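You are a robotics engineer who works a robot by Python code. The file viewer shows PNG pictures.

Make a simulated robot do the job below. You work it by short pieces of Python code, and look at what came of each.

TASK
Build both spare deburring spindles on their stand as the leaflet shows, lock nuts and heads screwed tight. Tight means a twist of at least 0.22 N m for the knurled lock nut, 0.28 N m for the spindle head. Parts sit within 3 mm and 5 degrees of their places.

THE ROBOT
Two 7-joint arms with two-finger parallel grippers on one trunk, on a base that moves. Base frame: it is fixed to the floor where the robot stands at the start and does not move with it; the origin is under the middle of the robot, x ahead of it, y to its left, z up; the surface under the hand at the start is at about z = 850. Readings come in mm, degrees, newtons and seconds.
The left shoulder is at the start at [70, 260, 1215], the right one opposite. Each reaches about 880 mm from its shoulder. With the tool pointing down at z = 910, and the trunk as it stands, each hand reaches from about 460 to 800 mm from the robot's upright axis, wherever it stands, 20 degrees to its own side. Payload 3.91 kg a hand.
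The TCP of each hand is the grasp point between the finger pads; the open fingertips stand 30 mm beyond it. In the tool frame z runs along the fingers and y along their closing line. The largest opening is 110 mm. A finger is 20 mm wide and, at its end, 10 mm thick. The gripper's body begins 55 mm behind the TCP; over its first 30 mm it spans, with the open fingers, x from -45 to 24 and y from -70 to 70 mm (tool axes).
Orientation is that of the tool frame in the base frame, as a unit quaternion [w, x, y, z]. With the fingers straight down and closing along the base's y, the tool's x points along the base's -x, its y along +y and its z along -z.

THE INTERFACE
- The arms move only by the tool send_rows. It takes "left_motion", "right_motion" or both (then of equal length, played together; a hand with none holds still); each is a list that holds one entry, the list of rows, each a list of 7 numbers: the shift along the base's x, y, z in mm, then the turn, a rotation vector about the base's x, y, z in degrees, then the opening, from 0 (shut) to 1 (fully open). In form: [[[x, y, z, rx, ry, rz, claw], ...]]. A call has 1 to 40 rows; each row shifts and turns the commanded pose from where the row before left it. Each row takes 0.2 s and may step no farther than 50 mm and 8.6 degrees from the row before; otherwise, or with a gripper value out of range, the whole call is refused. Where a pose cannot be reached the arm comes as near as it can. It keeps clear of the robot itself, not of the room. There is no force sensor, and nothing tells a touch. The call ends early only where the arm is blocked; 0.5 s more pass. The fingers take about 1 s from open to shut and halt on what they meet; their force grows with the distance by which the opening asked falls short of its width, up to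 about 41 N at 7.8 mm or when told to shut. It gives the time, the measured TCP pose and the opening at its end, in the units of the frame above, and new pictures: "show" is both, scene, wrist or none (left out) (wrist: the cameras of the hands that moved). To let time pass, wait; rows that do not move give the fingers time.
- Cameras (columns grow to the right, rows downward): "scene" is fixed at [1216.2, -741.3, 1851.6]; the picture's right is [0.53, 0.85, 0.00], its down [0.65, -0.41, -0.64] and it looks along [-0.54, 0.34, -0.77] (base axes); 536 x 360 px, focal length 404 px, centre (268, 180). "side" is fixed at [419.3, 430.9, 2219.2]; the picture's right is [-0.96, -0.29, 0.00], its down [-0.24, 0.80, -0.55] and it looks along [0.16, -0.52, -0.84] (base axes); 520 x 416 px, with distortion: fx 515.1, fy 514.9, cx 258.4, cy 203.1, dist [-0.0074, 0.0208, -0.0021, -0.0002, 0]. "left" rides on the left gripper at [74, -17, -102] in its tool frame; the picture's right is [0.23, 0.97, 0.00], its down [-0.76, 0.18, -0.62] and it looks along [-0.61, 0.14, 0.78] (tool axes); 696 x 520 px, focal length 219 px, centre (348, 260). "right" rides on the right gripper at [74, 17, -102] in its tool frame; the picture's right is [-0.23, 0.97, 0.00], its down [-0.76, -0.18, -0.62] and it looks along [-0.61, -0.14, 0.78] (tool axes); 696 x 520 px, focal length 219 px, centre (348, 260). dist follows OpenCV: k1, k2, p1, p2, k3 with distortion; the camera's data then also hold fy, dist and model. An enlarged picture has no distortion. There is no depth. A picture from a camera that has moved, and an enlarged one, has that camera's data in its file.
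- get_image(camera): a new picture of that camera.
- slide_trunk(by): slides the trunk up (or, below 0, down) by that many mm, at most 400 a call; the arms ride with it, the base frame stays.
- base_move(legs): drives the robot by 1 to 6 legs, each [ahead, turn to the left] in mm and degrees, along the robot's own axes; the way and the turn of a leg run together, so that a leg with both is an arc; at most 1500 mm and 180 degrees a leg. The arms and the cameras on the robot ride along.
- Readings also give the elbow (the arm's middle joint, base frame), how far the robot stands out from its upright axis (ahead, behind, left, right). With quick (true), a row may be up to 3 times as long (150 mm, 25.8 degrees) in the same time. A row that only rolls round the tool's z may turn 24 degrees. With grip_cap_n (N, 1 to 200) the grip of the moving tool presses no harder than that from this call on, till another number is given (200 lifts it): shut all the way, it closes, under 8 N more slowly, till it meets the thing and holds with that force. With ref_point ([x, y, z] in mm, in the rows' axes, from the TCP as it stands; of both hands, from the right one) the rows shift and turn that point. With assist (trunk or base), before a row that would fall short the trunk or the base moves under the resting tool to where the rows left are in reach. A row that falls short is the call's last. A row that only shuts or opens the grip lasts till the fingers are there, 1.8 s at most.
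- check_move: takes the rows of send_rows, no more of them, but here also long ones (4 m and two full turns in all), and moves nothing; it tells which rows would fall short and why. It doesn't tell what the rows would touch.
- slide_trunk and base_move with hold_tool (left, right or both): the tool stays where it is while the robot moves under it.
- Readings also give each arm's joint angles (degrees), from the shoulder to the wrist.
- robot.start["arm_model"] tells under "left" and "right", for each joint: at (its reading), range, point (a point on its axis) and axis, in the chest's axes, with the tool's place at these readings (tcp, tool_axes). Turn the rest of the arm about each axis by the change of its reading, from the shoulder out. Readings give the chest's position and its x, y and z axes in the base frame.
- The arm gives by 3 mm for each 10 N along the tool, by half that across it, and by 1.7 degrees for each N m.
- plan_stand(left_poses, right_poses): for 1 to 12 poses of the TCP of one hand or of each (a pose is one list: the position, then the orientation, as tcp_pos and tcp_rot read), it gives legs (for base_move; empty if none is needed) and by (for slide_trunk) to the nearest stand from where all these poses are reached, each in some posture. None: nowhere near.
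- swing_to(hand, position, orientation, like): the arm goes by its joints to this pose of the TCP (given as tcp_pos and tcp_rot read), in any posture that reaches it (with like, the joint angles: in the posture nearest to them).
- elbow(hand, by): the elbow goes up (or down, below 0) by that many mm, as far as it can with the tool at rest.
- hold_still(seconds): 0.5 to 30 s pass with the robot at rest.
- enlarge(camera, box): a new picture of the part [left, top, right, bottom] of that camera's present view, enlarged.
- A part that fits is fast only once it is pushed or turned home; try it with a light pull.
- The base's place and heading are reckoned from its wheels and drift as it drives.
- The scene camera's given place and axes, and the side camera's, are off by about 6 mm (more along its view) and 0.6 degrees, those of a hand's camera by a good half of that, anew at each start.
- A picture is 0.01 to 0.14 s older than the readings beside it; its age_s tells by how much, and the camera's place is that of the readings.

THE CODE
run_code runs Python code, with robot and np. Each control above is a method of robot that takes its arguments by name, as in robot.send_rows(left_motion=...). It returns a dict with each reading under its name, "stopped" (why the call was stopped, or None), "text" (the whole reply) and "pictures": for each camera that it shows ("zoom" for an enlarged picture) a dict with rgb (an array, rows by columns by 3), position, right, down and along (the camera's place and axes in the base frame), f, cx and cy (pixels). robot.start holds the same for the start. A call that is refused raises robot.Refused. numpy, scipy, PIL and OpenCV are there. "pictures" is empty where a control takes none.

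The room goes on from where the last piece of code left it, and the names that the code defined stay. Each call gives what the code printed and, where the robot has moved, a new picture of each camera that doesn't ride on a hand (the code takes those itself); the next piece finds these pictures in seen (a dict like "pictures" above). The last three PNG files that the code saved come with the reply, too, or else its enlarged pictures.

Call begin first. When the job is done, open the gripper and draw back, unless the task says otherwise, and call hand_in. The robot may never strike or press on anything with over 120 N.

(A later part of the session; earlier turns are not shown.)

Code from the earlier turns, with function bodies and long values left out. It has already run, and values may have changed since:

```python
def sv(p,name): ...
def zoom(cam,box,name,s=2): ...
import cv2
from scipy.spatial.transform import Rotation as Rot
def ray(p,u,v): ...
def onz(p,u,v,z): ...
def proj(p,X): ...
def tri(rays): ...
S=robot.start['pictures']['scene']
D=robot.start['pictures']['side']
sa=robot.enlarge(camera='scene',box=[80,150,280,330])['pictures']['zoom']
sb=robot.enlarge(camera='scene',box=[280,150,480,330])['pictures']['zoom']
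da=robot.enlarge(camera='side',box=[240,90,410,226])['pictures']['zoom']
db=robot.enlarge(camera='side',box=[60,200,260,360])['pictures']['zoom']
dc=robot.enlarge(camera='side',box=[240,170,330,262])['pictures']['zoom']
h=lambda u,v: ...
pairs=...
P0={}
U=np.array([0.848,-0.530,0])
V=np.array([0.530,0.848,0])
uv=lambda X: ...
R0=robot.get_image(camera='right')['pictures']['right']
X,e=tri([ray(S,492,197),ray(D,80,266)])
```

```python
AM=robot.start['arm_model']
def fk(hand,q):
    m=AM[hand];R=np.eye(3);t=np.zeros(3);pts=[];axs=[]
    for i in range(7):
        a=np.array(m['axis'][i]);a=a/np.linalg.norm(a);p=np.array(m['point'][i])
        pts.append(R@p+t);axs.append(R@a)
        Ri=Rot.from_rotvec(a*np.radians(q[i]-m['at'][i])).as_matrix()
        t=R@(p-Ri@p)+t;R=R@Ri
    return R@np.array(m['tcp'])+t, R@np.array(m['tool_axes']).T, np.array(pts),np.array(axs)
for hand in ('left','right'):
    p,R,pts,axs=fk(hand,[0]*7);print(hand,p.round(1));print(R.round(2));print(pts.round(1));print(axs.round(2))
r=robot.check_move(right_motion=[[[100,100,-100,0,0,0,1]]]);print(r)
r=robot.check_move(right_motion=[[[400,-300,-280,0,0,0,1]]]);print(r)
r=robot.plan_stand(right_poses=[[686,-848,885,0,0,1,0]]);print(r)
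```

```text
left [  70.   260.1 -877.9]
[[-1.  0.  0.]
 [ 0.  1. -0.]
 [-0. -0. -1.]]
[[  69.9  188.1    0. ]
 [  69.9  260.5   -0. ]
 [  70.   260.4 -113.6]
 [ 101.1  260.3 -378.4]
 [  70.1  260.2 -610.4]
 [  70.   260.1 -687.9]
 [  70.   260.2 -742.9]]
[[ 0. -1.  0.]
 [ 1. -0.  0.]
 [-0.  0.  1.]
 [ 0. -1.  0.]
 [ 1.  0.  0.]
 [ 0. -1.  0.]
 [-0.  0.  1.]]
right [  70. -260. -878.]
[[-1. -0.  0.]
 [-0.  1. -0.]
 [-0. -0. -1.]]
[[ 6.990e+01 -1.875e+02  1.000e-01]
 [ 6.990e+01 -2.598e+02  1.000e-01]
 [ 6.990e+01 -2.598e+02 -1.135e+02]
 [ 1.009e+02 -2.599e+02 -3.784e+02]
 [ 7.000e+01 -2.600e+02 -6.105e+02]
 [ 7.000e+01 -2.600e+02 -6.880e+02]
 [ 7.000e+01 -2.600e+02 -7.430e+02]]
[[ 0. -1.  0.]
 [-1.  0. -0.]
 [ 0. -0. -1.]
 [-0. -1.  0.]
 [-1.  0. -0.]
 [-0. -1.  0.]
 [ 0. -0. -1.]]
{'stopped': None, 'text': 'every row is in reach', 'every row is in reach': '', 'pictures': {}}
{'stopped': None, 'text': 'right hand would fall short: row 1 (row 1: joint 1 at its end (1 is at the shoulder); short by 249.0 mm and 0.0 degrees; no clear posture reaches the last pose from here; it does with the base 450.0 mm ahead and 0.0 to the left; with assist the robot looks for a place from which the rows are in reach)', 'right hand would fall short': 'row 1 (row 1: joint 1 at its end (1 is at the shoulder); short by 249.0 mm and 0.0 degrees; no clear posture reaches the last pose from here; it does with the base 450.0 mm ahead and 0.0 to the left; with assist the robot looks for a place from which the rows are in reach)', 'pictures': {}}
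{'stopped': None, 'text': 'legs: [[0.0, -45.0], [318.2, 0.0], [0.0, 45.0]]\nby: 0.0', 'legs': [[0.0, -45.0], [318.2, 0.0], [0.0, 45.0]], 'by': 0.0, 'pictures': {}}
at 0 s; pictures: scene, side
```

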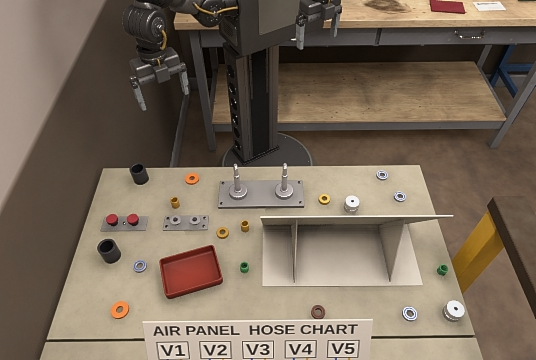

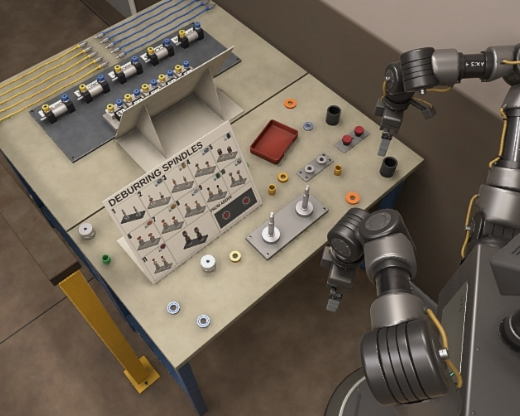

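```python
from scipy.optimize import least_squares
LO=np.array([r[0] for r in AM['left']['range']]);HI=np.array([r[1] for r in AM['left']['range']])
# clean zero-pose model, fast fk
def rotm(a,th):
    a=np.asarray(a,float);c,s=np.cos(th),np.sin(th);K=np.array([[0,-a[2],a[1]],[a[2],0,-a[0]],[-a[1],a[0],0]])
    return np.eye(3)+s*K+(1-c)*K@K
ZM={}
for hand in ('left','right'):
    p,R,pts,axs=fk(hand,[0]*7);ZM[hand]=(p,R,pts,axs)
def fk(hand,q):
    p0,R0,P,A=ZM[hand];R=np.eye(3);t=np.zeros(3);pts=[];axs=[]
    for i in range(7):
        pts.append(R@P[i]+t);axs.append(R@A[i])
        Ri=rotm(A[i],np.radians(q[i]));t=R@(P[i]-Ri@P[i])+t;R=R@Ri
    return R@p0+t,R@R0,np.array(pts),np.array(axs)
RD=np.diag([-1.,1,-1])
def Rz(d): return rotm([0,0,1],np.radians(d))
def ik(hand,p,R,q0,it=60):
    q=np.array(q0,float)
    for _ in range(it):
        pp,RR,pts,axs=fk(hand,q)
        e=np.r_[p-pp,200*Rot.from_matrix(R@RR.T).as_rotvec()]
        if np.linalg.norm(e)<0.05: return q,True
        J=np.vstack([np.cross(axs,pp-pts).T,200*axs.T])
        dq=np.degrees(J.T@np.linalg.solve(J@J.T+100*np.eye(6),e))
        m=np.abs(dq).max()
        if m>20:dq*=20/m
        q=np.clip(q+dq,LO+2,HI-2)
    return q,False
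rng=np.random.default_rng(0)
def fam(hand,p,R,n=60):
    out=[]
    for _ in range(n):
        q,ok=ik(hand,p,R,rng.uniform(LO,HI))
        if ok: out.append(q)
    return out
np.set_printoptions(suppress=True,linewidth=170,precision=2)
def showfam(hand,p,R,n=80):
    f=fam(hand,np.array(p,float),R,n)
    f.sort(key=lambda q:fk(hand,q)[2][3][2])
    print(hand,p,len(f))
    for q in f[::max(1,len(f)//7)]: print('  ',q.round(0),'elbow',fk(hand,q)[2][3].round(0))
showfam('right',[420,-100,-300],RD)
showfam('right',[420,0,-400],RD)
showfam('right',[550,-450,-450],RD)
showfam('right',[700,-380,-300],RD)
showfam('left',[680,260,-400],RD)
```

```text
right [420, -100, -300] 9
   [  91.   15.  -99.  117.  -82.   -3. -168.] elbow [ 443. -330.    1.]
   [  91.   15.  -99.  117.  -82.   -3. -168.] elbow [ 443. -330.    1.]
   [  91.   15.  -99.  117.  -82.   -3. -168.] elbow [ 443. -330.    1.]
   [ 104.   11. -118.  119.  -62.    1. -166.] elbow [ 439. -306.   78.]
   [ 111.    7. -129.  119.  -49.    2. -164.] elbow [ 430. -279.  119.]
   [ 115.    3. -135.  120.  -41.    3. -163.] elbow [ 423. -260.  139.]
   [ 115.    3. -136.  120.  -40.    3. -162.] elbow [ 422. -256.  143.]
   [ 118.   -1. -141.  120.  -33.    4. -161.] elbow [ 414. -236.  159.]
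   [ 120.   -3. -145.  120.  -28.    4. -160.] elbow [ 408. -221.  169.]
right [420, 0, -400] 8
   [  95.   -8. -128.   99.  -51.   -1. -165.] elbow [ 441. -182.   13.]
   [  97.  -10. -132.  100.  -47.    1. -163.] elbow [ 438. -171.   27.]
   [ 103.  -16. -142.  101.  -34.    4. -158.] elbow [ 425. -138.   58.]
   [ 104.  -17. -144.  101.  -31.    4. -156.] elbow [ 421. -130.   63.]
   [ 105.  -18. -145.  101.  -29.    4. -156.] elbow [ 419. -125.   67.]
   [ 105.  -18. -145.  101.  -29.    4. -156.] elbow [ 419. -125.   67.]
   [ 105.  -18. -145.  101.  -29.    4. -156.] elbow [ 419. -125.   67.]
   [ 105.  -18. -145.  101.  -29.    4. -156.] elbow [ 419. -125.   67.]
right [550, -450, -450] 20
   [  28.    9.   25.   77.  -14. -106.  -12.] elbow [ 269. -332. -315.]
   [  30.   16.   -1.   71.   51. -108.  -57.] elbow [ 277. -363. -301.]
   [  38.    8.   47.   62.  -78. -112.   35.] elbow [ 317. -335. -279.]
   [  39.    8.   47.   61.  -80. -113.   36.] elbow [ 318. -336. -277.]
   [ 57.  43. -61.  60. -82. -22.  99.] elbow [ 325. -500. -147.]
   [ 57.  43. -61.  60. -82. -22.  99.] elbow [ 325. -500. -147.]
   [  70.   -5.   92.   62.   78.  -16. -146.] elbow [ 427. -260. -129.]
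   [ 66.  45. -82.  64. -74. -11. 106.] elbow [ 335. -507. -114.]
   [ 72.  45. -95.  66. -68.  -4. 110.] elbow [ 342. -508.  -94.]
   [  82.   44. -118.   70.  -56.    5.  119.] elbow [ 358. -501.  -56.]
right [700, -380, -300] 24
   [  57.    9.    5.   50.    1. -108.  -12.] elbow [ 401. -323. -175.]
   [  59.    9.   -3.   47.   25. -107.  -31.] elbow [ 406. -320. -167.]
   [  61.    9.   -7.   42.   40. -106.  -43.] elbow [ 413. -315. -153.]
   [  64.   12.   18.   34.  -52. -104.   33.] elbow [ 415. -347. -133.]
   [  67.    7.   -8.   30.   56. -102.  -59.] elbow [ 427. -301. -121.]
   [ 68.  14.  14.  26. -60. -99.  41.] elbow [ 420. -359. -109.]
   [ 69.   6.  -5.  24.  61. -98. -64.] elbow [ 433. -295. -104.]
   [ 80.   4.  13.   4.  63. -76. -69.] elbow [ 446. -295.  -36.]
left [680, 260, -400] 33
   [  48.   -0.   -4.   51.   15. -100.  -12.] elbow [ 372.  256. -230.]
   [ 49.   1.   7.  49. -30. -99.  24.] elbow [ 377.  271. -223.]
   [ 56.   5.   5.  35. -57. -92.  50.] elbow [ 400.  294. -185.]
   [  77.   -2. -132.    6.  -69.   38.  111.] elbow [ 433.  221. -102.]
   [  80.    2. -123.   17.  -69.   28.  113.] elbow [440. 249. -82.]
   [  80.   -2.  123.   17.   68.   28. -113.] elbow [441. 271. -81.]
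   [  82.    4. -124.   24.  -66.   27.  118.] elbow [443. 264. -72.]
   [  87.    7. -140.   40.  -51.   34.  136.] elbow [446. 286. -42.]
   [  89.    7. -145.   43.  -45.   36.  142.] elbow [447. 287. -33.]
at 0 s; pictures: none, as the robot has not moved
```

```python
ST=dict(robot.start)
def upd(r):
    for k,v in r.items():
        if k not in('pictures',): ST[k]=v
    if r.get('stopped'): print('STOPPED:',r['stopped'])
    return r
def q2R(q): return Rot.from_quat([q[1],q[2],q[3],q[0]]).as_matrix()
def R2q(R):
    x,y,z,w=Rot.from_matrix(R).as_quat();return [float(w),float(x),float(y),float(z)]
def pose(hand): return np.array(ST[hand+'_tcp_pos'],float),q2R(ST[hand+'_tcp_rot'])
def joints(hand): return np.array(ST[hand+'_joint angles'],float)
GRIP={'left':1.0,'right':1.0}
def mkrows(dp,rv,g,step=40,astep=8,n=None):
    dp=np.array(dp,float);rv=np.array(rv,float)
    if n is None:n=int(max(1,np.ceil(np.linalg.norm(dp)/step),np.ceil(np.linalg.norm(rv)/astep)))
    return [[*map(float,dp/n),*map(float,rv/n),float(g)] for _ in range(n)]
def send(hand,rows,**kw):
    r=None
    for i in range(0,len(rows),40):
        r=upd(robot.send_rows(**{hand+'_motion':[rows[i:i+40]]},**kw))
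        if r.get('stopped'):break
    GRIP[hand]=rows[-1][6]
    return r
def rel(hand,dp=(0,0,0),rv=(0,0,0),g=None,step=40,astep=8,**kw):
    return send(hand,mkrows(dp,rv,GRIP[hand] if g is None else g,step,astep),**kw)
def status():
    print('base',ST['robot x, y, heading'],'chest',ST['chest position'],'out',ST['stands out'],'t',ST['clock'])
    for hd in('left','right'):
        p,R=pose(hd);print(hd,'uv',np.array([p@U,p@V,p[2]]).round(1),'gap',ST[hd+'_finger_gap'],'q',joints(hd).round(0),'elbow uv',uv(np.array(ST[hd+'_elbow'])))
r=upd(robot.slide_trunk(by=120));print(r['text'])
r=rel('left',(40,300,-60));print(r)
status()
```

```text
clock: 2.1
left_tcp_pos: [382.9, -58.7, 1333.3]
left_tcp_rot: [-0.001, 0.0, 1.0, 0.0]
left_finger_gap: 109.9
left_joint angles: [146.4, -6.7, -108.2, 98.9, -51.8, 51.0, -155.5]
left_elbow: [284.9, 186.9, 1637.4]
right_tcp_pos: [346.5, -530.7, 1299.2]
right_tcp_rot: [-0.001, 0.0, 1.0, 0.002]
right_finger_gap: 109.9
right_joint angles: [0.4, 128.5, 5.5, 113.8, -77.3, 37.2, 119.9]
right_elbow: [98.9, -554.1, 1572.0]
trunk travel left (down, up): [-845.0, 95.0]
robot x, y, heading: [-2.4, 2.5, -0.0]
stands out: [436.0, 284.0, 323.0, 637.0]
chest position: [0.7, -0.4, 1335.3]
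chest axes: [[1.0, 0.0, -0.0006], [0.0, 1.0, 0.0006], [0.0006, -0.0006, 1.0]]
{'stopped': None, 'text': "clock: 5.0\nleft_tcp_pos: [414.5, 192.1, 1284.5]\nleft_tcp_rot: [0.0, 0.0, 1.0, 0.0]\nleft_finger_gap: 109.9\nleft_joint angles: [157.9, 14.5, -146.1, 124.8, -31.3, 39.2, -172.4]\nleft_elbow: [233.8, 338.6, 1669.0]\nleft hand out of reach, approached as far as the arm can: row 7 (row 7: joint 3, 7 at its end (1 is at the shoulder); short by 11.0 mm and 0.0 degrees)\nright_tcp_pos: [345.8, -528.5, 1300.3]\nright_tcp_rot: [-0.001, 0.0, 1.0, 0.001]\nright_finger_gap: 109.9\nright_joint angles: [0.5, 128.6, 5.6, 113.9, -77.3, 37.3, 119.9]\nright_elbow: [98.9, -554.1, 1572.0]\nleft joints allow a turn about the tool's z of: [0.0, -340.0]\ntrunk travel left (down, up): [-845.0, 95.0]\nrobot x, y, heading: [-2.4, 2.5, -0.0]\nstands out: [462.0, 284.0, 411.0, 635.0]\nchest position: [0.2, 0.0, 1335.4]\nchest axes: [[1.0, 0.0, -0.0003], [0.0, 1.0, -0.0003], [0.0003, 0.0003, 1.0]]", 'clock': 5.0, 'left_tcp_pos': [414.5, 192.1, 1284.5], 'left_tcp_rot': [0.0, 0.0, 1.0, 0.0], 'left_finger_gap': 109.9, 'left_joint angles': [157.9, 14.5, -146.1, 124.8, -31.3, 39.2, -172.4], 'left_elbow': [233.8, 338.6, 1669.0], 'left hand out of reach, approached as far as the arm can': 'row 7 (row 7: joint 3, 7 at its end (1 is at the shoulder); short by 11.0 mm and 0.0 degrees)', 'right_tcp_pos': [345.8, -528.5, 1300.3], 'right_tcp_rot': [-0.001, 0.0, 1.0, 0.001], 'right_finger_gap': 109.9, 'right_joint angles': [0.5, 128.6, 5.6, 113.9, -77.3, 37.3, 119.9], 'right_elbow': [98.9, -554.1, 1572.0], "left joints allow a turn about the tool's z of": [0.0, -340.0], 'trunk travel left (down, up)': [-845.0, 95.0], 'robot x, y, heading': [-2.4, 2.5, -0.0], 'stands out': [462.0, 284.0, 411.0, 635.0], 'chest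 position': [0.2, 0.0, 1335.4], 'chest axes': [[1.0, 0.0, -0.0003], [0.0, 1.0, -0.0003], [0.0003, 0.0003, 1.0]], 'pictures': {}}
base [-2.4, 2.5, -0.0] chest [0.2, 0.0, 1335.4] out [462.0, 284.0, 411.0, 635.0] t 5.0
left uv [ 249.7  382.6 1284.5] gap 109.9 q [ 158.   14. -146.  125.  -31.   39. -172.] elbow uv [  19.  411. 1669.]
right uv [ 573.3 -264.9 1300.3] gap 109.9 q [  0. 129.   6. 114. -77.  37. 120.] elbow uv [ 378. -417. 1572.]
at 5 s; pictures: scene, side
```

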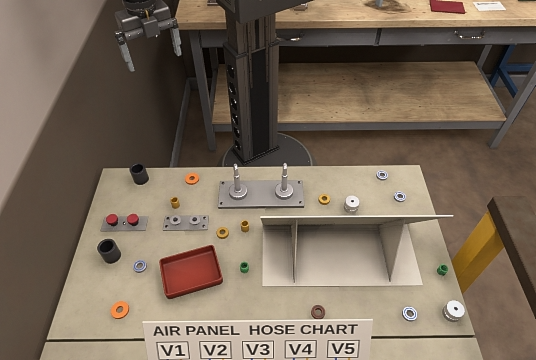

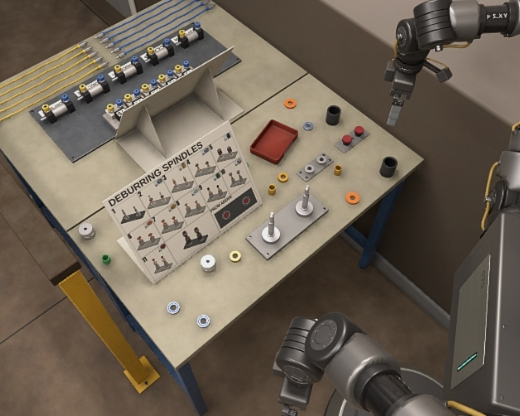

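```python
RO=np.diag([1.,-1,-1])
def chest():
    return np.array(ST['chest position'],float),np.array(ST['chest axes'],float).T
def wfk(hand,q):
    c,Rc=chest();p,R,pts,axs=fk(hand,q);return c+Rc@p,Rc@R,pts@Rc.T+c
def wik(hand,p,R,q0):
    c,Rc=chest();return ik(hand,Rc.T@(np.array(p,float)-c),Rc.T@R,q0)
def simpath(hand,q1,n=8):
    q0=joints(hand)
    for s in np.linspace(0,1,n+1):
        p,R,pts=wfk(hand,q0+(q1-q0)*s);print(round(s,2),'tcp',uv(p),'wrist',uv(pts[5]),'elbow',uv(pts[3]),'z',R[:,2].round(2))
qr,ok=wik('right',[430,-200,1250],RO,[135,10,-125,115,-50,20,10]);print(qr,ok)
simpath('right',qr)
```

```text
[ 142.62   24.59 -128.46  123.87  -53.61   32.26    3.49] True
0.0 tcp [ 574. -265. 1301.] wrist [ 574. -265. 1491.] elbow [ 377. -417. 1574.] z [-0.  0. -1.]
0.12 tcp [ 560. -283. 1247.] wrist [ 569. -333. 1430.] elbow [ 362. -486. 1495.] z [ 0.1   0.25 -0.96]
0.25 tcp [ 552. -240. 1193.] wrist [ 576. -332. 1357.] elbow [ 379. -509. 1407.] z [ 0.15  0.48 -0.86]
0.38 tcp [ 542. -155. 1165.] wrist [ 590. -272. 1307.] elbow [ 425. -487. 1339.] z [ 0.11  0.66 -0.75]
0.5 tcp [ 520.  -60. 1168.] wrist [ 594. -178. 1297.] elbow [ 485. -430. 1314.] z [-0.    0.73 -0.68]
0.62 tcp [ 487.   17. 1186.] wrist [ 578.  -81. 1321.] elbow [ 535. -356. 1340.] z [-0.13  0.69 -0.71]
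0.75 tcp [ 456.   63. 1205.] wrist [ 542.   -4. 1360.] elbow [ 556. -280. 1411.] z [-0.2   0.54 -0.82]
0.88 tcp [ 447.   75. 1221.] wrist [ 502.   43. 1400.] elbow [ 534. -218. 1508.] z [-0.15  0.3  -0.94]
1.0 tcp [ 471.   58. 1250.] wrist [ 471.   58. 1440.] elbow [ 464. -176. 1605.] z [ 0.  0. -1.]
at 5 s; pictures: none, as the robot has not moved
```

```python
r=upd(robot.base_move(legs=[[190,0]]));status()
qr,ok=wik('right',[620,-220,1260],RO,[135,10,-125,115,-50,20,10]);print(qr,ok)
simpath('right',qr)
```

```text
base [186.0, 4.0, 0.2] chest [187.7, -0.0, 1334.0] out [462.0, 284.0, 410.0, 636.0] t 7.2
left uv [ 408.8  484.4 1285.4] gap 109.9 q [ 158.   14. -146.  125.  -31.   39. -172.] elbow uv [ 177.  511. 1667.]
right uv [ 734.6 -164.1 1300. ] gap 109.9 q [  0. 129.   6. 114. -77.  37. 120.] elbow uv [ 539. -315. 1573.]
[ 144.74   27.07 -130.11  123.3   -55.23   34.03   -0.26] True
0.0 tcp [ 734. -164. 1299.] wrist [ 734. -164. 1489.] elbow [ 538. -317. 1573.] z [-0.  0. -1.]
0.12 tcp [ 719. -184. 1247.] wrist [ 728. -233. 1430.] elbow [ 521. -385. 1495.] z [ 0.1   0.25 -0.96]
0.25 tcp [ 711. -143. 1194.] wrist [ 735. -235. 1358.] elbow [ 537. -409. 1408.] z [ 0.15  0.48 -0.87]
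0.38 tcp [ 701.  -61. 1166.] wrist [ 749. -177. 1309.] elbow [ 582. -389. 1341.] z [ 0.11  0.65 -0.75]
0.5 tcp [ 681.   31. 1168.] wrist [ 755.  -86. 1298.] elbow [ 640. -335. 1316.] z [-0.    0.73 -0.69]
0.62 tcp [ 651.  106. 1186.] wrist [ 741.    8. 1322.] elbow [ 691. -264. 1342.] z [-0.13  0.69 -0.71]
0.75 tcp [ 624.  150. 1206.] wrist [ 709.   84. 1362.] elbow [ 712. -192. 1413.] z [-0.19  0.53 -0.82]
0.88 tcp [ 619.  161. 1226.] wrist [ 672.  129. 1405.] elbow [ 690. -134. 1509.] z [-0.15  0.29 -0.95]
1.0 tcp [ 642.  142. 1260.] wrist [ 642.  142. 1450.] elbow [ 621.  -95. 1607.] z [ 0.  0. -1.]
at 7 s; pictures: scene, side
```

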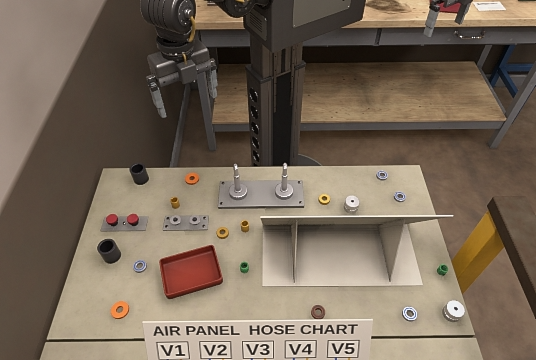

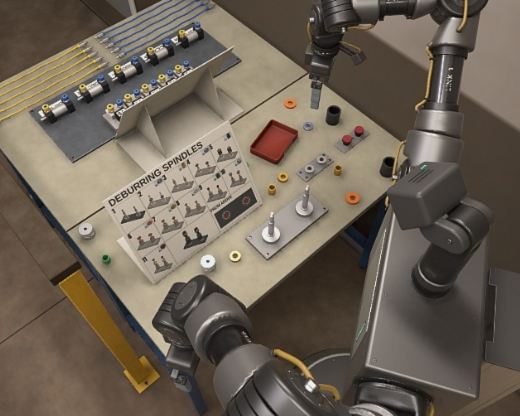

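```python
r=upd(robot.swing_to(hand='right',position=[620,-220,1260],orientation=R2q(RO),like=[float(x) for x in qr]));print(r['text'])
r=rel('left',(0,0,0),(0,0,178),astep=20);print(r['text'])
status()
```

```text
clock: 12.3
left_tcp_pos: [601.8, 193.9, 1285.7]
left_tcp_rot: [0.0, -0.001, 1.0, 0.001]
left_finger_gap: 109.9
left_joint angles: [157.9, 14.5, -146.1, 124.7, -31.3, 39.3, -172.5]
left_elbow: [420.7, 339.2, 1667.1]
right_tcp_pos: [619.0, -219.8, 1260.1]
right_tcp_rot: [-0.001, 1.0, 0.003, 0.001]
right_finger_gap: 109.9
right_joint angles: [142.6, 28.6, -126.5, 123.5, -58.8, 33.3, -0.7]
right_elbow: [481.2, -416.8, 1594.2]
trunk travel left (down, up): [-845.0, 95.0]
robot x, y, heading: [185.8, 4.0, 0.2]
stands out: [531.0, 284.0, 411.0, 497.0]
chest position: [187.2, 0.4, 1333.9]
chest axes: [[1.0, 0.003, 0.0], [-0.003, 1.0, -0.0001], [0.0, 0.0001, 1.0]]
clock: 15.3
left_tcp_pos: [602.2, 195.0, 1284.0]
left_tcp_rot: [0.0, 1.0, -0.016, 0.0]
left_finger_gap: 109.9
left_joint angles: [142.8, 27.1, -118.8, 123.7, -62.1, 37.1, 1.9]
left_elbow: [479.6, 410.7, 1605.7]
right_tcp_pos: [619.4, -219.6, 1259.9]
right_tcp_rot: [-0.002, 1.0, 0.003, 0.001]
right_finger_gap: 109.9
right_joint angles: [142.6, 28.6, -126.5, 123.5, -58.8, 33.3, -0.6]
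right_elbow: [483.4, -414.2, 1595.5]
left joints allow a turn about the tool's z of: [170.0, -170.0]
trunk travel left (down, up): [-845.0, 95.0]
robot x, y, heading: [185.8, 4.0, 0.2]
stands out: [532.0, 284.0, 484.0, 497.0]
chest position: [187.5, 0.4, 1334.2]
chest axes: [[1.0, 0.003, -0.0002], [-0.003, 1.0, -0.0001], [0.0002, 0.0001, 1.0]]
base [185.8, 4.0, 0.2] chest [187.5, 0.4, 1334.2] out [532.0, 284.0, 484.0, 497.0] t 15.3
left uv [ 407.3  484.5 1284. ] gap 109.9 q [ 143.   27. -119.  124.  -62.   37.    2.] elbow uv [ 189.  602. 1606.]
right uv [ 641.6  142.1 1259.9] gap 109.9 q [ 143.   29. -126.  124.  -59.   33.   -1.] elbow uv [ 629.  -95. 1596.]
at 15 s; pictures: scene, side
```

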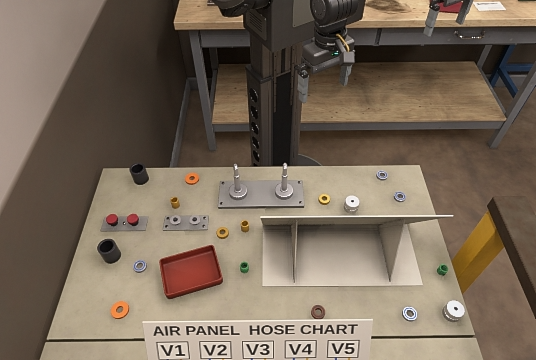

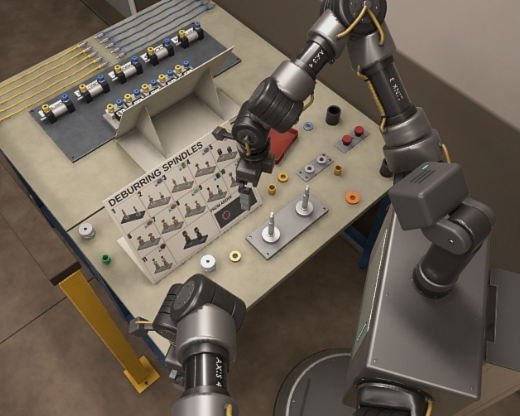

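```python
r=upd(robot.base_move(legs=[[0,-32.2],[90,0]]));status()
def snap(hand,name=None):
    p=robot.get_image(camera=hand)['pictures'][hand]
    if name: sv(p,name)
    return p
a=snap('left','l.png');b=snap('right','r.png')
print({k:v for k,v in b.items() if k!='rgb'})
```

```text
base [260.9, -48.2, -32.3] chest [267.3, -49.6, 1335.1] out [538.0, 284.0, 484.0, 496.0] t 18.6
left uv [ 672.3  290.2 1282.1] gap 109.9 q [ 143.   27. -119.  124.  -62.   37.    2.] elbow uv [ 549.  506. 1605.]
right uv [ 683.3 -125.4 1258.3] gap 109.9 q [ 142.   28. -126.  123.  -59.   34.   -1.] elbow uv [ 541. -322. 1596.]
{'position': array([ 568.3, -523.6, 1359. ]), 'right': array([-0.71, -0.7 ,  0.  ]), 'down': array([-0.54,  0.56,  0.63]), 'along': array([-0.44,  0.45, -0.78]), 'f': 219.3, 'cx': 348.0, 'cy': 260.0, 'age_s': 0.05}
at 19 s; pictures: scene, side, l.png, r.png
```

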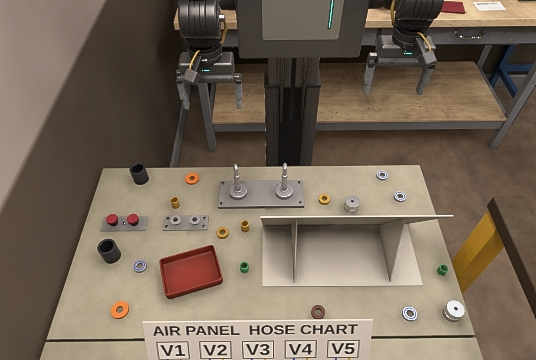

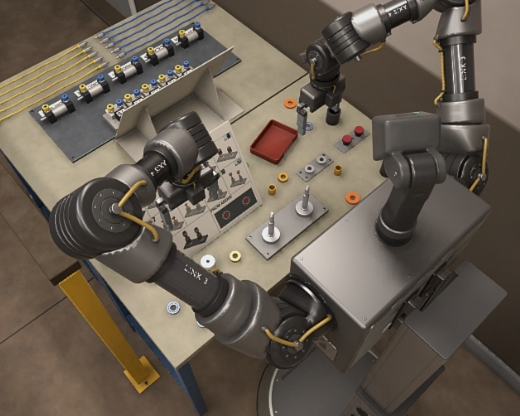

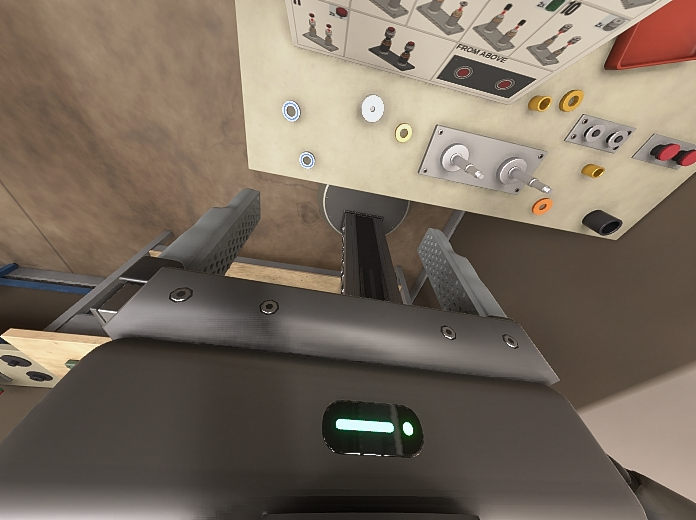

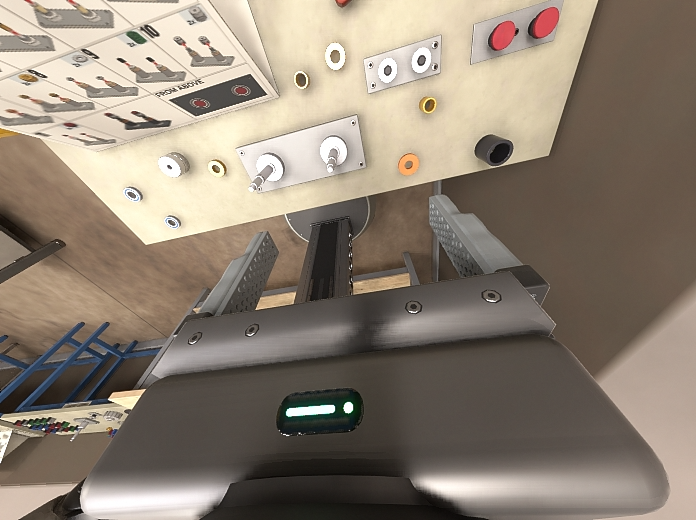

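```python
YAW0=-32.0
U=Rz(YAW0)@np.array([1.,0,0]);V=Rz(YAW0)@np.array([0,1.,0]);T=Rz(YAW0)
def Wp(u,v,z): return T@np.array([u,v,z],float)
def Tp(X): return np.asarray(X,float)@T
def Rt(yaw,tilt=0,tiltx=0):
    # table-frame tool orientation; yaw 0: camera towards +u
    return Rz(yaw)@RO@rotm([0,1,0],np.radians(tilt))@rotm([1,0,0],np.radians(tiltx))
def tpose(hand):
    p,R=pose(hand);return T.T@p,T.T@R
CMD={h_:tpose(h_) for h_ in('left','right')}
def sync(hand=None):
    for h_ in ([hand] if hand else ('left','right')): CMD[h_]=tpose(h_)
class Short(Exception):pass
def chk(r,hand):
    bad=[l for l in r['text'].split('\n') if 'out of reach' in l or 'blocked' in l or 'stopped' in l]
    if bad or r.get('stopped'):
        print('!!',bad,r.get('stopped'));sync(hand);raise Short()
def go(hand,p=None,R=None,g=None,step=35,astep=8,rv=None,**kw):
    p0,R0=CMD[hand]
    p=p0 if p is None else np.array(p,float)
    if rv is None:
        R=R0 if R is None else R
        rv=np.degrees(Rot.from_matrix(R@R0.T).as_rotvec())
    else:
        rv=np.array(rv,float);R=Rot.from_rotvec(np.radians(rv)).as_matrix()@R0
    r=rel(hand,T@(p-p0),T@rv,g,step,astep,**kw)
    CMD[hand]=(p,R);chk(r,hand)
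    e=Tp(ST[hand+'_elbow'])
    if e[1]<-430: print('ELBOW NEAR WALL',e.round(0))
    return r
def dgo(hand,d,**kw): return go(hand,CMD[hand][0]+np.array(d,float),**kw)
def tcam(p):
    return dict(rgb=p['rgb'],position=T.T@np.array(p['position']),right=T.T@np.array(p['right']),down=T.T@np.array(p['down']),along=T.T@np.array(p['along']),f=p['f'],cx=p['cx'],cy=p['cy'])
def err(hand):
    p,R=tpose(hand);p0,R0=CMD[hand]
    return (p-p0).round(2),np.degrees(Rot.from_matrix(R@R0.T).as_rotvec()).round(2)
def brief(hand):
    print(hand,'cmd',CMD[hand][0].round(1),'err',*err(hand),'gap',ST[hand+'_finger_gap'],'q',joints(hand).round(0),'elb',Tp(ST[hand+'_elbow']).round(0),'chest z',ST['chest position'][2])
go('right',[670,-70,1100],Rt(0));brief('right')
a=snap('right','r.png')
for k in ('position','right','down','along'):print(k,repr(a[k].tolist()))
print(ST['right_tcp_rot'])
p=zoom('right',[200,40,440,220],'z0.png',1.5)
print({k:v for k,v in p.items() if k!='rgb'})
```

```text
right cmd [ 670.  -70. 1100.] err [-2.16 -1.45  1.6 ] [-0.19 -0.17 -0.05] gap 109.9 q [ 119.   20. -125.  127.  -55.    8.   11.] elb [ 643. -267. 1495.] chest z 1334.0
position [582.3, -467.3, 1203.2]
right [-0.7081, -0.7061, 0.0021]
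down [-0.5523, 0.5557, 0.6215]
along [-0.44, 0.4389, -0.7834]
[0.002, 0.961, -0.276, 0.001]
{'position': array([ 582.3, -467.3, 1203.2]), 'right': array([-0.71, -0.71,  0.  ]), 'down': array([-0.55,  0.56,  0.62]), 'along': array([-0.44,  0.44, -0.78]), 'f': 633.4, 'cx': 428.9, 'cy': 635.6, 'age_s': 0.033}
at 21 s; pictures: scene, side, r.png, z0.png
```

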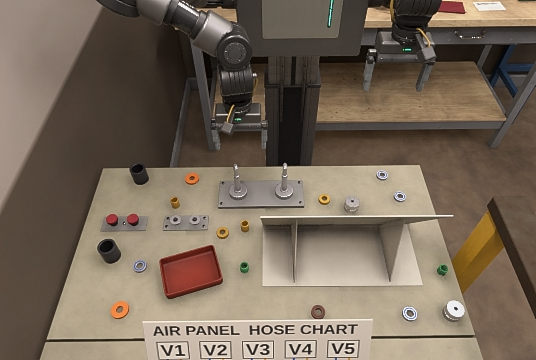

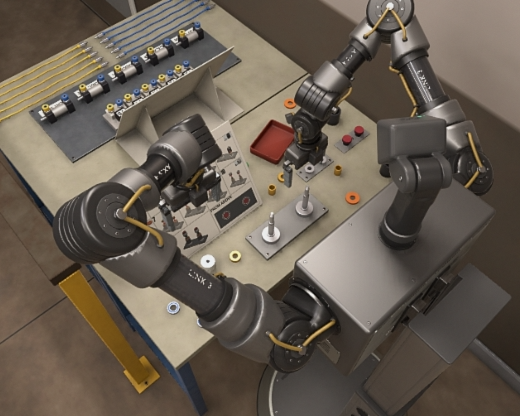

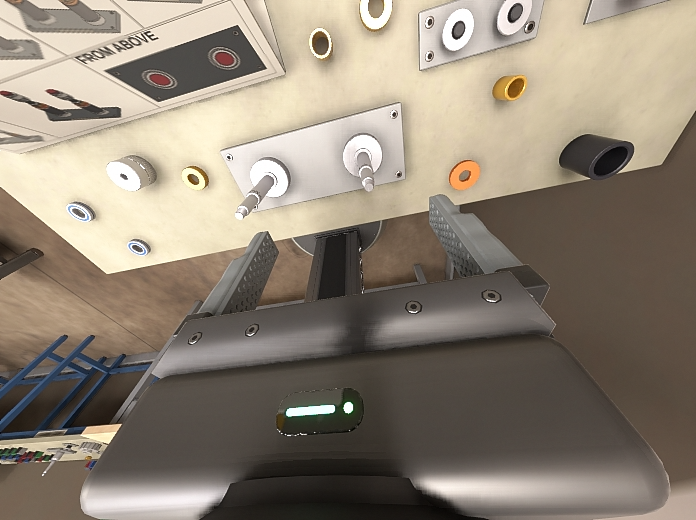

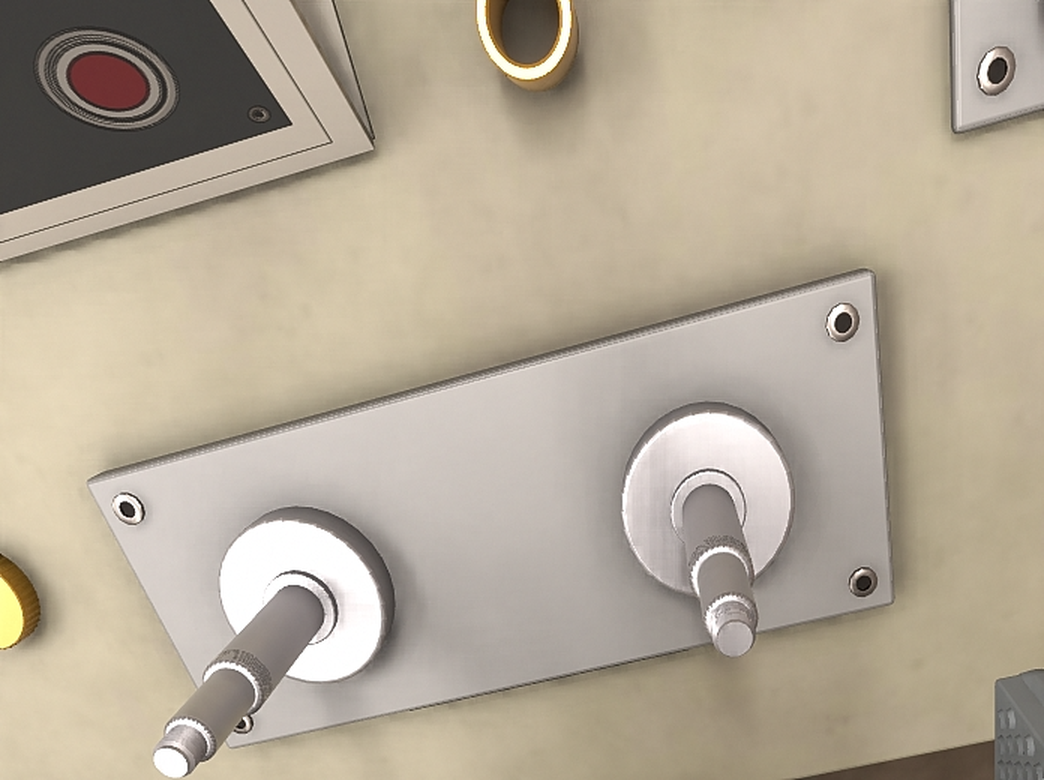

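```python
from scipy import ndimage as ndi
CAL={'left':np.zeros(6),'right':np.zeros(6)}
def camR(c):
    R=np.stack([c['right'],c['down'],c['along']],1);u_,_,vt=np.linalg.svd(R);return u_@vt
def corr(c,d):
    R=camR(c);R2=R@Rot.from_rotvec(np.radians(d[3:])).as_matrix()
    o=dict(c);o['position']=c['position']+R@d[:3];o['right'],o['down'],o['along']=R2.T;return o
def cam(hand,raw=False):
    c=tcam(robot.get_image(camera=hand)['pictures'][hand]);c['hand']=hand
    return c if raw else corr(c,CAL[hand])
def zview(c,X=None,k=5,px=None):
    # enlarged picture about point X (or pixel); keeps pose of c
    if px is None: px=proj(c,X)
    w,h_=696/k/2,520/k/2
    x=np.clip(px[0],w,696-w);y=np.clip(px[1],h_,520-h_)
    b=[int(round(x-w)),int(round(y-h_)),int(round(x+w)),int(round(y+h_))]
    p=robot.enlarge(camera=c['hand'],box=b)['pictures']['zoom']
    o=dict(c);o.update(rgb=p['rgb'],f=p['f'],cx=p['cx'],cy=p['cy']);return o
def tobase(z,px,c): return np.array([(px[0]-z['cx'])/z['f']*c['f']+c['cx'],(px[1]-z['cy'])/z['f']*c['f']+c['cy']])
def darkblob(z,X,r=2.0,search=7):
    px=proj(z,X);dist=(X-z['position'])@z['along'];s=z['f']/dist
    g=z['rgb'].astype(float).mean(2)
    R=int(search*s+3*r*s);x0,y0=int(px[0])-R,int(px[1])-R
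    x0c,y0c=max(x0,0),max(y0,0);sub=g[y0c:y0+2*R,x0c:x0+2*R]
    if sub.size==0 or min(sub.shape)<10:return None
    dog=ndi.gaussian_filter(sub,r*s*0.55)-ndi.gaussian_filter(sub,r*s*1.3)
    yy,xx=np.mgrid[:sub.shape[0],:sub.shape[1]]
    dog[np.hypot(xx+x0c-px[0],yy+y0c-px[1])>search*s]=1e9
    iy,ix=np.unravel_index(dog.argmin(),dog.shape)
    sm=ndi.gaussian_filter(sub,0.8);lo=sm[iy,ix];ring=sm[(np.hypot(xx-ix,yy-iy)>1.4*r*s)&(np.hypot(xx-ix,yy-iy)<3*r*s)]
    hi=np.median(ring)
    if hi-lo<50:return None
    m=sm<lo+0.22*(hi-lo);m=ndi.binary_opening(m,iterations=max(1,int(r*s*0.25)))
    lab,n=ndi.label(m)
    if lab[iy,ix]==0:return None
    m=lab==lab[iy,ix];A=m.sum()/s/s
    if not(0.25*np.pi*r*r<A<2.6*np.pi*r*r):return None
    cy,cx=ndi.center_of_mass(m)
    return np.array([cx+x0c+.5,cy+y0c+.5]),A
c=cam('right')
LM={'s1':onz(c,230,157,864),'s2':onz(c,394,114,864),'s3':onz(c,399,174,864),'w1':onz(c,430,54,857),'w2':onz(c,430,22,857),'w3':onz(c,531,22,857)}
LM['s4']=LM['s1']+LM['s3']-LM['s2'];LM['w4']=LM['w2']+LM['w3']-LM['w1']
for k,X in LM.items():print(k,X)
def visible(c,X,marg=6):
    if (X-c['position'])@c['along']<20:return False
    px=proj(c,X)
    if not(marg<px[0]<696-marg and marg<px[1]<520-marg):return False
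    lim=300-(px[0]-348)*0.17*(1 if c['hand']=='right' else -1)-12
    return px[1]<lim
def obsLM(c,names=None,search=7,sheet=None):
    out={};tiles=[]
    for k in (names or LM):
        X=LM[k]
        if not visible(c,X):continue
        z=zview(c,X,6);res=darkblob(z,X,search=search)
        px=proj(z,X)
        if res is not None:
            out[k]=tobase(z,res[0],c);px=res[0]
        if sheet is not None:
            t=cv2.getRectSubPix(z['rgb'],(100,100),(float(px[0]-.5),float(px[1]-.5))).copy()
            if res is not None: cv2.drawMarker(t,(50,50),(0,255,0),cv2.MARKER_CROSS,8,1)
            cv2.putText(t,k,(2,12),0,0.4,(255,0,0),1);tiles.append(t)
    if sheet is not None: sheet.append(tiles)
    return out
def savesheet(sheet,name):
    n=max(len(t) for t in sheet);im=np.zeros((100*len(sheet),100*n,3),np.uint8)
    for i,ts in enumerate(sheet):
        for j,t in enumerate(ts):im[i*100:i*100+100,j*100:j*100+100]=t
    sv(im,name)
VIEWS={'left':[],'right':[]};sheet=[]
def addview(hand,search=9):
    c0=cam(hand,raw=True);o=obsLM(corr(c0,CAL[hand]),search=search,sheet=sheet)
    VIEWS[hand].append(dict(c=c0,obs=o,cmd=CMD[hand],meas=tpose(hand)));brief(hand);return o
addview('right')
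for p,R in [([690,-120,1080],Rt(-45)),([700,-100,1070],Rt(-90)),([700,-120,1100],Rt(-135))]:
    go('right',p,R);addview('right')
savesheet(sheet,'sheet.png')
```

```text
s1 [701.85  94.82 864.  ]
s2 [ 700.25 -139.92  864.  ]
s3 [ 622.77 -139.76  864.  ]
w1 [ 748.09 -187.27  857.  ]
w2 [ 774.12 -187.27  857.  ]
w3 [ 749.36 -293.99  857.  ]
s4 [624.36  94.98 864.  ]
w4 [ 775.39 -293.98  857.  ]
right cmd [ 670.  -70. 1100.] err [-2.16 -1.45  1.6 ] [-0.19 -0.17 -0.05] gap 109.9 q [ 119.   20. -125.  127.  -55.    8.   11.] elb [ 643. -267. 1495.] chest z 1334.0
right cmd [ 690. -120. 1080.] err [-5.38  0.19  1.5 ] [-0.1   0.13  0.24] gap 109.9 q [ 114.   28. -125.  124.  -60.    6.   45.] elb [ 637. -319. 1462.] chest z 1335.4
right cmd [ 700. -100. 1070.] err [-4.39 -0.8   1.8 ] [-0.14  0.21  0.15] gap 109.9 q [ 111.   26. -122.  121.  -61.    6.   91.] elb [ 650. -302. 1450.] chest z 1335.4
right cmd [ 700. -120. 1100.] err [-3.91 -0.43  2.3 ] [-0.07  0.09 -0.03] gap 109.9 q [ 114.   30. -119.  122.  -65.    8.  134.] elb [ 635. -329. 1460.] chest z 1338.2
at 26 s; pictures: scene, side, sheet.png
```

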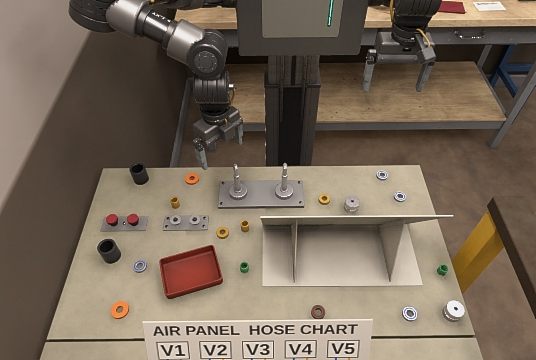

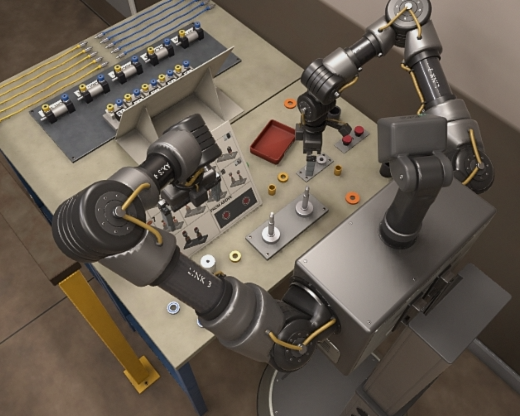

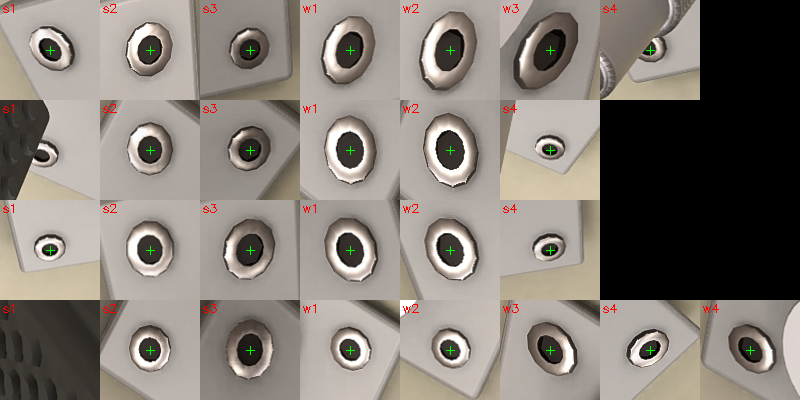

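```python
sheet=[]
for p,R in [([720,-130,1110],Rt(-90,20)),([680,-150,1100],Rt(-90,-20)),([660,-130,1090],Rt(0,0,20)),([640,-100,1090],Rt(0,-20,0)),([680,-120,1090],Rt(50,0,-15)),([680,-130,1080],Rt(95)),([720,-130,1090],Rt(150))]:
    go('right',p,R);addview('right')
savesheet(sheet,'sheet.png')
def bundle(hands,fixLM=False,verbose=True):
    global LM
    names=sorted({k for h_ in hands for v in VIEWS[h_] for k in v['obs']})
    vs=[(h_,v) for h_ in hands for v in VIEWS[h_]]
    x0=np.r_[np.concatenate([CAL[h_] for h_ in hands]),np.concatenate([LM[k] for k in names]),np.zeros(6*len(vs))]
    nh=6*len(hands);nl=3*len(names)
    def f(x,ret=False):
        L={k:(LM[k] if fixLM else x[nh+3*i:nh+3*i+3]) for i,k in enumerate(names)};res=[];pr=[]
        for j,(h_,v) in enumerate(vs):
            d=x[nh+nl+6*j:nh+nl+6*j+6];cal=x[6*hands.index(h_):6*hands.index(h_)+6]
            c=corr(corr(v['c'],d),cal)
            for k,px in v['obs'].items(): res.append((proj(c,L[k])-px)/0.08)
            pr.append(np.r_[d[:3]/0.7,d[3:]/0.1])
        for i in range(len(hands)):pr.append(np.r_[x[6*i:6*i+3]/4,x[6*i+3:6*i+6]/0.5])
        pr.append((x[nh:nh+nl]-x0[nh:nh+nl])/50)
        if ret:return np.array(res)*0.08,np.array(pr[:len(vs)])*[.7,.7,.7,.1,.1,.1]
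        r_=np.concatenate(res);r_=np.sign(r_)*np.sqrt(2*4*(np.sqrt(1+r_**2/4)-1))
        return np.r_[r_,np.concatenate(pr)]
    s=least_squares(f,x0);x=s.x
    cov=np.linalg.inv(s.jac.T@s.jac);sd=np.sqrt(np.diag(cov))
    for i,h_ in enumerate(hands):CAL[h_]=x[6*i:6*i+6].copy();print(h_,CAL[h_],'sd',sd[6*i:6*i+6])
    if not fixLM:
        for i,k in enumerate(names):LM[k]=x[nh+3*i:nh+3*i+3].copy();print(k,LM[k],sd[nh+3*i:nh+3*i+3])
    a,b=f(x,True);print('rms px',np.sqrt((a**2).mean()),np.abs(a).max());print(b)
VIEWS['right'][0]['obs'].pop('s4',None)
bundle(['right'])
```

```text
right cmd [ 720. -130. 1110.] err [-4.29  0.25  1.9 ] [-0.21  0.13 -0.05] gap 109.9 q [ 117.   14. -127.  115.  -74.   14.   91.] elb [ 659. -232. 1490.] chest z 1337.8
ELBOW NEAR WALL [ 564. -435. 1429.]
right cmd [ 680. -150. 1100.] err [-3.91 -1.08  1.3 ] [-0.57 -0.11  0.  ] gap 109.9 q [ 114.   50. -122.  127.  -52.   10.   76.] elb [ 564. -435. 1429.] chest z 1332.7
right cmd [ 660. -130. 1090.] err [-3.63 -0.27  1.5 ] [ 0.07 -0.24  0.02] gap 109.9 q [ 113.   48. -122.  131.  -49.    5.  -10.] elb [ 572. -426. 1428.] chest z 1335.2
right cmd [ 640. -100. 1090.] err [-4.99  0.13  3.  ] [ 0.23 -0.52 -0.31] gap 109.9 q [ 113.   25. -123.  121.  -60.   26.    1.] elb [ 647. -303. 1461.] chest z 1336.2
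right cmd [ 680. -120. 1090.] err [-2.82 -0.92  2.3 ] [0.04 0.11 0.1 ] gap 109.9 q [ 118.   18. -127.  134.  -65.   -6.  -33.] elb [ 646. -264. 1491.] chest z 1335.7
right cmd [ 680. -130. 1080.] err [-3.02  1.28  2.2 ] [0.31 0.1  0.03] gap 109.9 q [ 116.   30. -126.  127.  -59.    5.  -95.] elb [ 634. -330. 1466.] chest z 1335.9
right cmd [ 720. -130. 1090.] err [-3.87 -0.43  0.7 ] [0.23 0.23 0.41] gap 109.9 q [ 116.   28. -127.  118.  -58.   10. -156.] elb [ 630. -322. 1470.] chest z 1335.9
right [ 0.29  0.6  -3.   -0.01  0.06 -0.29] sd [0.37 0.8  1.32 0.06 0.13 0.16]
s1 [702.49  96.75 867.75] [0.85 2.   2.51]
s2 [ 701.82 -140.17  867.85] [0.33 0.33 2.25]
s3 [ 624.19 -139.95  867.8 ] [0.58 0.36 2.25]
s4 [624.83  96.98 867.75] [0.88 1.99 2.41]
w1 [ 748.48 -187.11  859.91] [0.63 0.69 2.31]
w2 [ 776.36 -187.18  859.89] [0.83 0.74 2.31]
w3 [ 748.17 -294.56  859.96] [0.8  1.53 2.32]
w4 [ 776.05 -294.68  859.88] [0.95 1.57 2.33]
rms px 0.012302874154693924 0.03303244321094212
[[-0.06  0.34 -0.77  0.04  0.01  0.02]
 [ 0.19  0.16  0.33  0.    0.04  0.  ]
 [ 0.33 -0.07  0.33  0.01  0.01  0.02]
 [ 0.5   0.12  0.97 -0.05  0.05 -0.09]
 [ 0.13 -0.43 -0.31  0.08  0.02 -0.04]
 [ 0.12  0.46 -0.46 -0.13  0.1   0.  ]
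 [ 0.14 -0.5  -0.17  0.03  0.02  0.02]
 [-0.21 -0.15 -0.39  0.04 -0.02 -0.04]
 [-0.23 -0.3  -0.24  0.01 -0.06  0.01]
 [-0.34  0.61  0.08 -0.07 -0.09  0.06]
 [-0.55 -0.21  0.53  0.02 -0.08  0.02]]
at 40 s; pictures: scene, side, sheet.png
```

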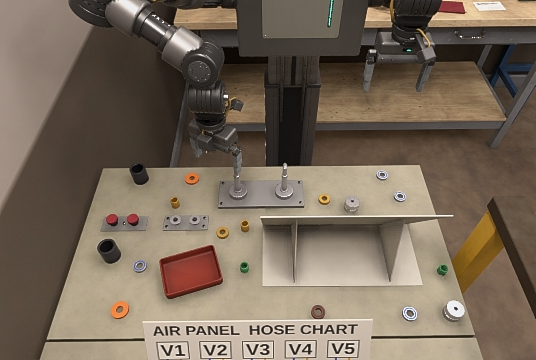

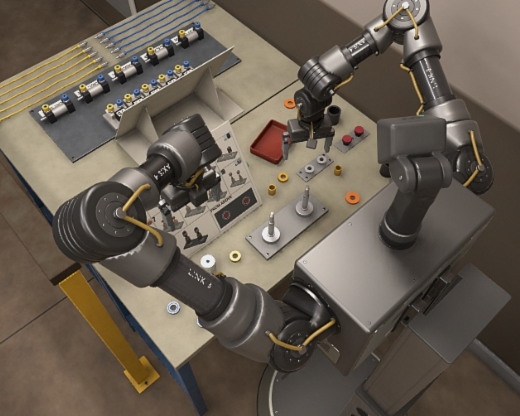

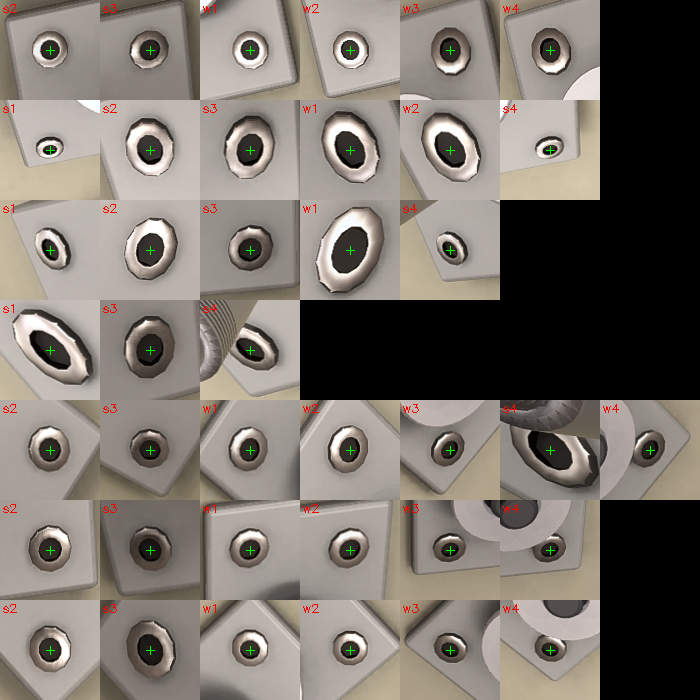

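```python
# rigid landmark model in stand frame (origin: centre of the 4 stand screws)
ctr=np.mean([LM[k] for k in('s1','s2','s3','s4')],0)
ey=(LM['s1']+LM['s4']-LM['s2']-LM['s3']);sc=238/(np.linalg.norm(ey)/2);ey/=np.linalg.norm(ey)
ex=(LM['s1']+LM['s2']-LM['s3']-LM['s4']);ex-=ey*(ex@ey);ex/=np.linalg.norm(ex);ez=np.cross(ex,ey)
print(sc,ex,ey,ez)
M0={k:np.array([ex,ey,ez])@(LM[k]-ctr)*sc for k in LM}
for k in M0:print(k,M0[k])
MOD={'s1':[39,119,0],'s2':[39,-119,0],'s3':[-39,-119,0],'s4':[-39,119,0]}
wc=np.mean([M0[k] for k in('w1','w2','w3','w4')],0)
for k in('w1','w2','w3','w4'):MOD[k]=[*M0[k][:2],-8.0]
MOD={k:np.array(v,float) for k,v in MOD.items()}
STAND=np.r_[ctr,np.degrees(np.arctan2(ex[1],ex[0]))]
def setLM():
    for k in MOD:LM[k]=STAND[:3]+Rz(STAND[3])@MOD[k]
def bundle2(hands,extra=None):
    global STAND
    vs=[(h_,v) for h_ in hands for v in VIEWS[h_]]
    x0=np.r_[np.concatenate([CAL[h_] for h_ in hands]),STAND,np.zeros(6*len(vs))];nh=6*len(hands)
    def f(x,ret=False):
        L={k:x[nh:nh+3]+Rz(x[nh+3])@MOD[k] for k in MOD};res=[];pr=[]
        for j,(h_,v) in enumerate(vs):
            d=x[nh+4+6*j:nh+4+6*j+6];cal=x[6*hands.index(h_):6*hands.index(h_)+6]
            c=corr(corr(v['c'],d),cal)
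            for k,px in v['obs'].items(): res.append((proj(c,L[k])-px)/0.04)
            pr.append(np.r_[d[:3]/0.5,d[3:]/0.06])
        for i in range(len(hands)):pr.append(np.r_[x[6*i:6*i+3]/4,x[6*i+3:6*i+6]/0.5])
        if ret:return np.array(res)*0.04,np.array(pr[:len(vs)])*[.5,.5,.5,.06,.06,.06]
        if extra:pr.append(extra({h_:x[6*i:6*i+6] for i,h_ in enumerate(hands)}))
        r_=np.concatenate(res);r_=np.sign(r_)*np.sqrt(2*4*(np.sqrt(1+r_**2/4)-1))
        return np.r_[r_,np.concatenate(pr)]
    s=least_squares(f,x0);x=s.x;sd=np.sqrt(np.diag(np.linalg.inv(s.jac.T@s.jac)))
    for i,h_ in enumerate(hands):CAL[h_]=x[6*i:6*i+6].copy();print(h_,CAL[h_],'sd',sd[6*i:6*i+6])
    STAND=x[nh:nh+4].copy();setLM();print('stand',STAND,sd[nh:nh+4])
    a,b=f(x,True);print('rms px',np.sqrt((a**2).mean()),np.abs(a).max(),'pose noise',b.std(0))
bundle2(['right'])
# nominal camera in tool frame
NOM={}
def nomcam(hand):
    Rs=[];ts=[]
    for v in VIEWS[hand]:
        p,R=v['meas'];Rs.append(R.T@camR(v['c']));ts.append(R.T@(v['c']['position']-p))
    NOM[hand]=(Rot.from_matrix(Rs).mean().as_matrix(),np.mean(ts,0));print(NOM[hand][0].round(4).tolist(),NOM[hand][1],np.std(ts,0))
nomcam('right')
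def toolcam(hand,cal=None):
    R,t=NOM[hand];c=dict(position=t,right=R[:,0],down=R[:,1],along=R[:,2],f=219.3,cx=348.,cy=260.,hand=hand)
    return corr(c,CAL[hand] if cal is None else cal)
def draw(z,polys,name,s=2,col=(0,255,0)):
    im=cv2.resize(z['rgb'],None,fx=s,fy=s,interpolation=cv2.INTER_CUBIC)
    for P in polys:
        px=proj(z,np.array(P))*s-.5
        for q in px: cv2.circle(im,(int(round(q[0]*16)),int(round(q[1]*16))),16,col,-1,cv2.LINE_AA,4)
    if name:sv(im,name)
    return im
tc=toolcam('right')
for i,sg in enumerate((1,-1)):
    z=zview(tc,np.array([0,55*sg,20.]),6)
    ln=lambda a,b:np.linspace(a,b,12)
    draw(z,[ln([10,55*sg,30],[-10,55*sg,30]),ln([10,55*sg,30],[10,55*sg,0]),ln([-10,55*sg,30],[-10,55*sg,0]),ln([10,55*sg,30],[10,65*sg,30])],f'z{i}.png',1.5)
```

```text
1.0045310894369637 [ 1. -0.  0.] [ 0.  1. -0.] [-0.  0.  1.]
s1 [ 39.01 118.99  -0.01]
s2 [  38.99 -119.      0.01]
s3 [ -38.99 -119.     -0.01]
w1 [  86.   -166.02   -8.  ]
w2 [ 114.   -166.02   -8.02]
w3 [  85.98 -273.96   -7.97]
s4 [-39.01 119.01   0.01]
w4 [ 113.99 -274.01   -8.06]
right [ 0.31  0.64 -3.62 -0.02  0.04 -0.27] sd [0.23 0.53 0.59 0.03 0.08 0.1 ]
stand [663.31 -21.07 866.86  -0.2 ] [0.28 0.18 0.76 0.12]
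rms px 0.012247988311583063 0.03051491634573722 pose noise [0.32 0.37 0.54 0.05 0.05 0.04]
[[-0.2267, -0.7618, -0.6069], [0.974, -0.1772, -0.1413], [0.0001, -0.6231, 0.7821]] [  73.86   16.93 -102.17] [0.83 0.9  0.7 ]
at 40 s; pictures: z0.png, z1.png
```

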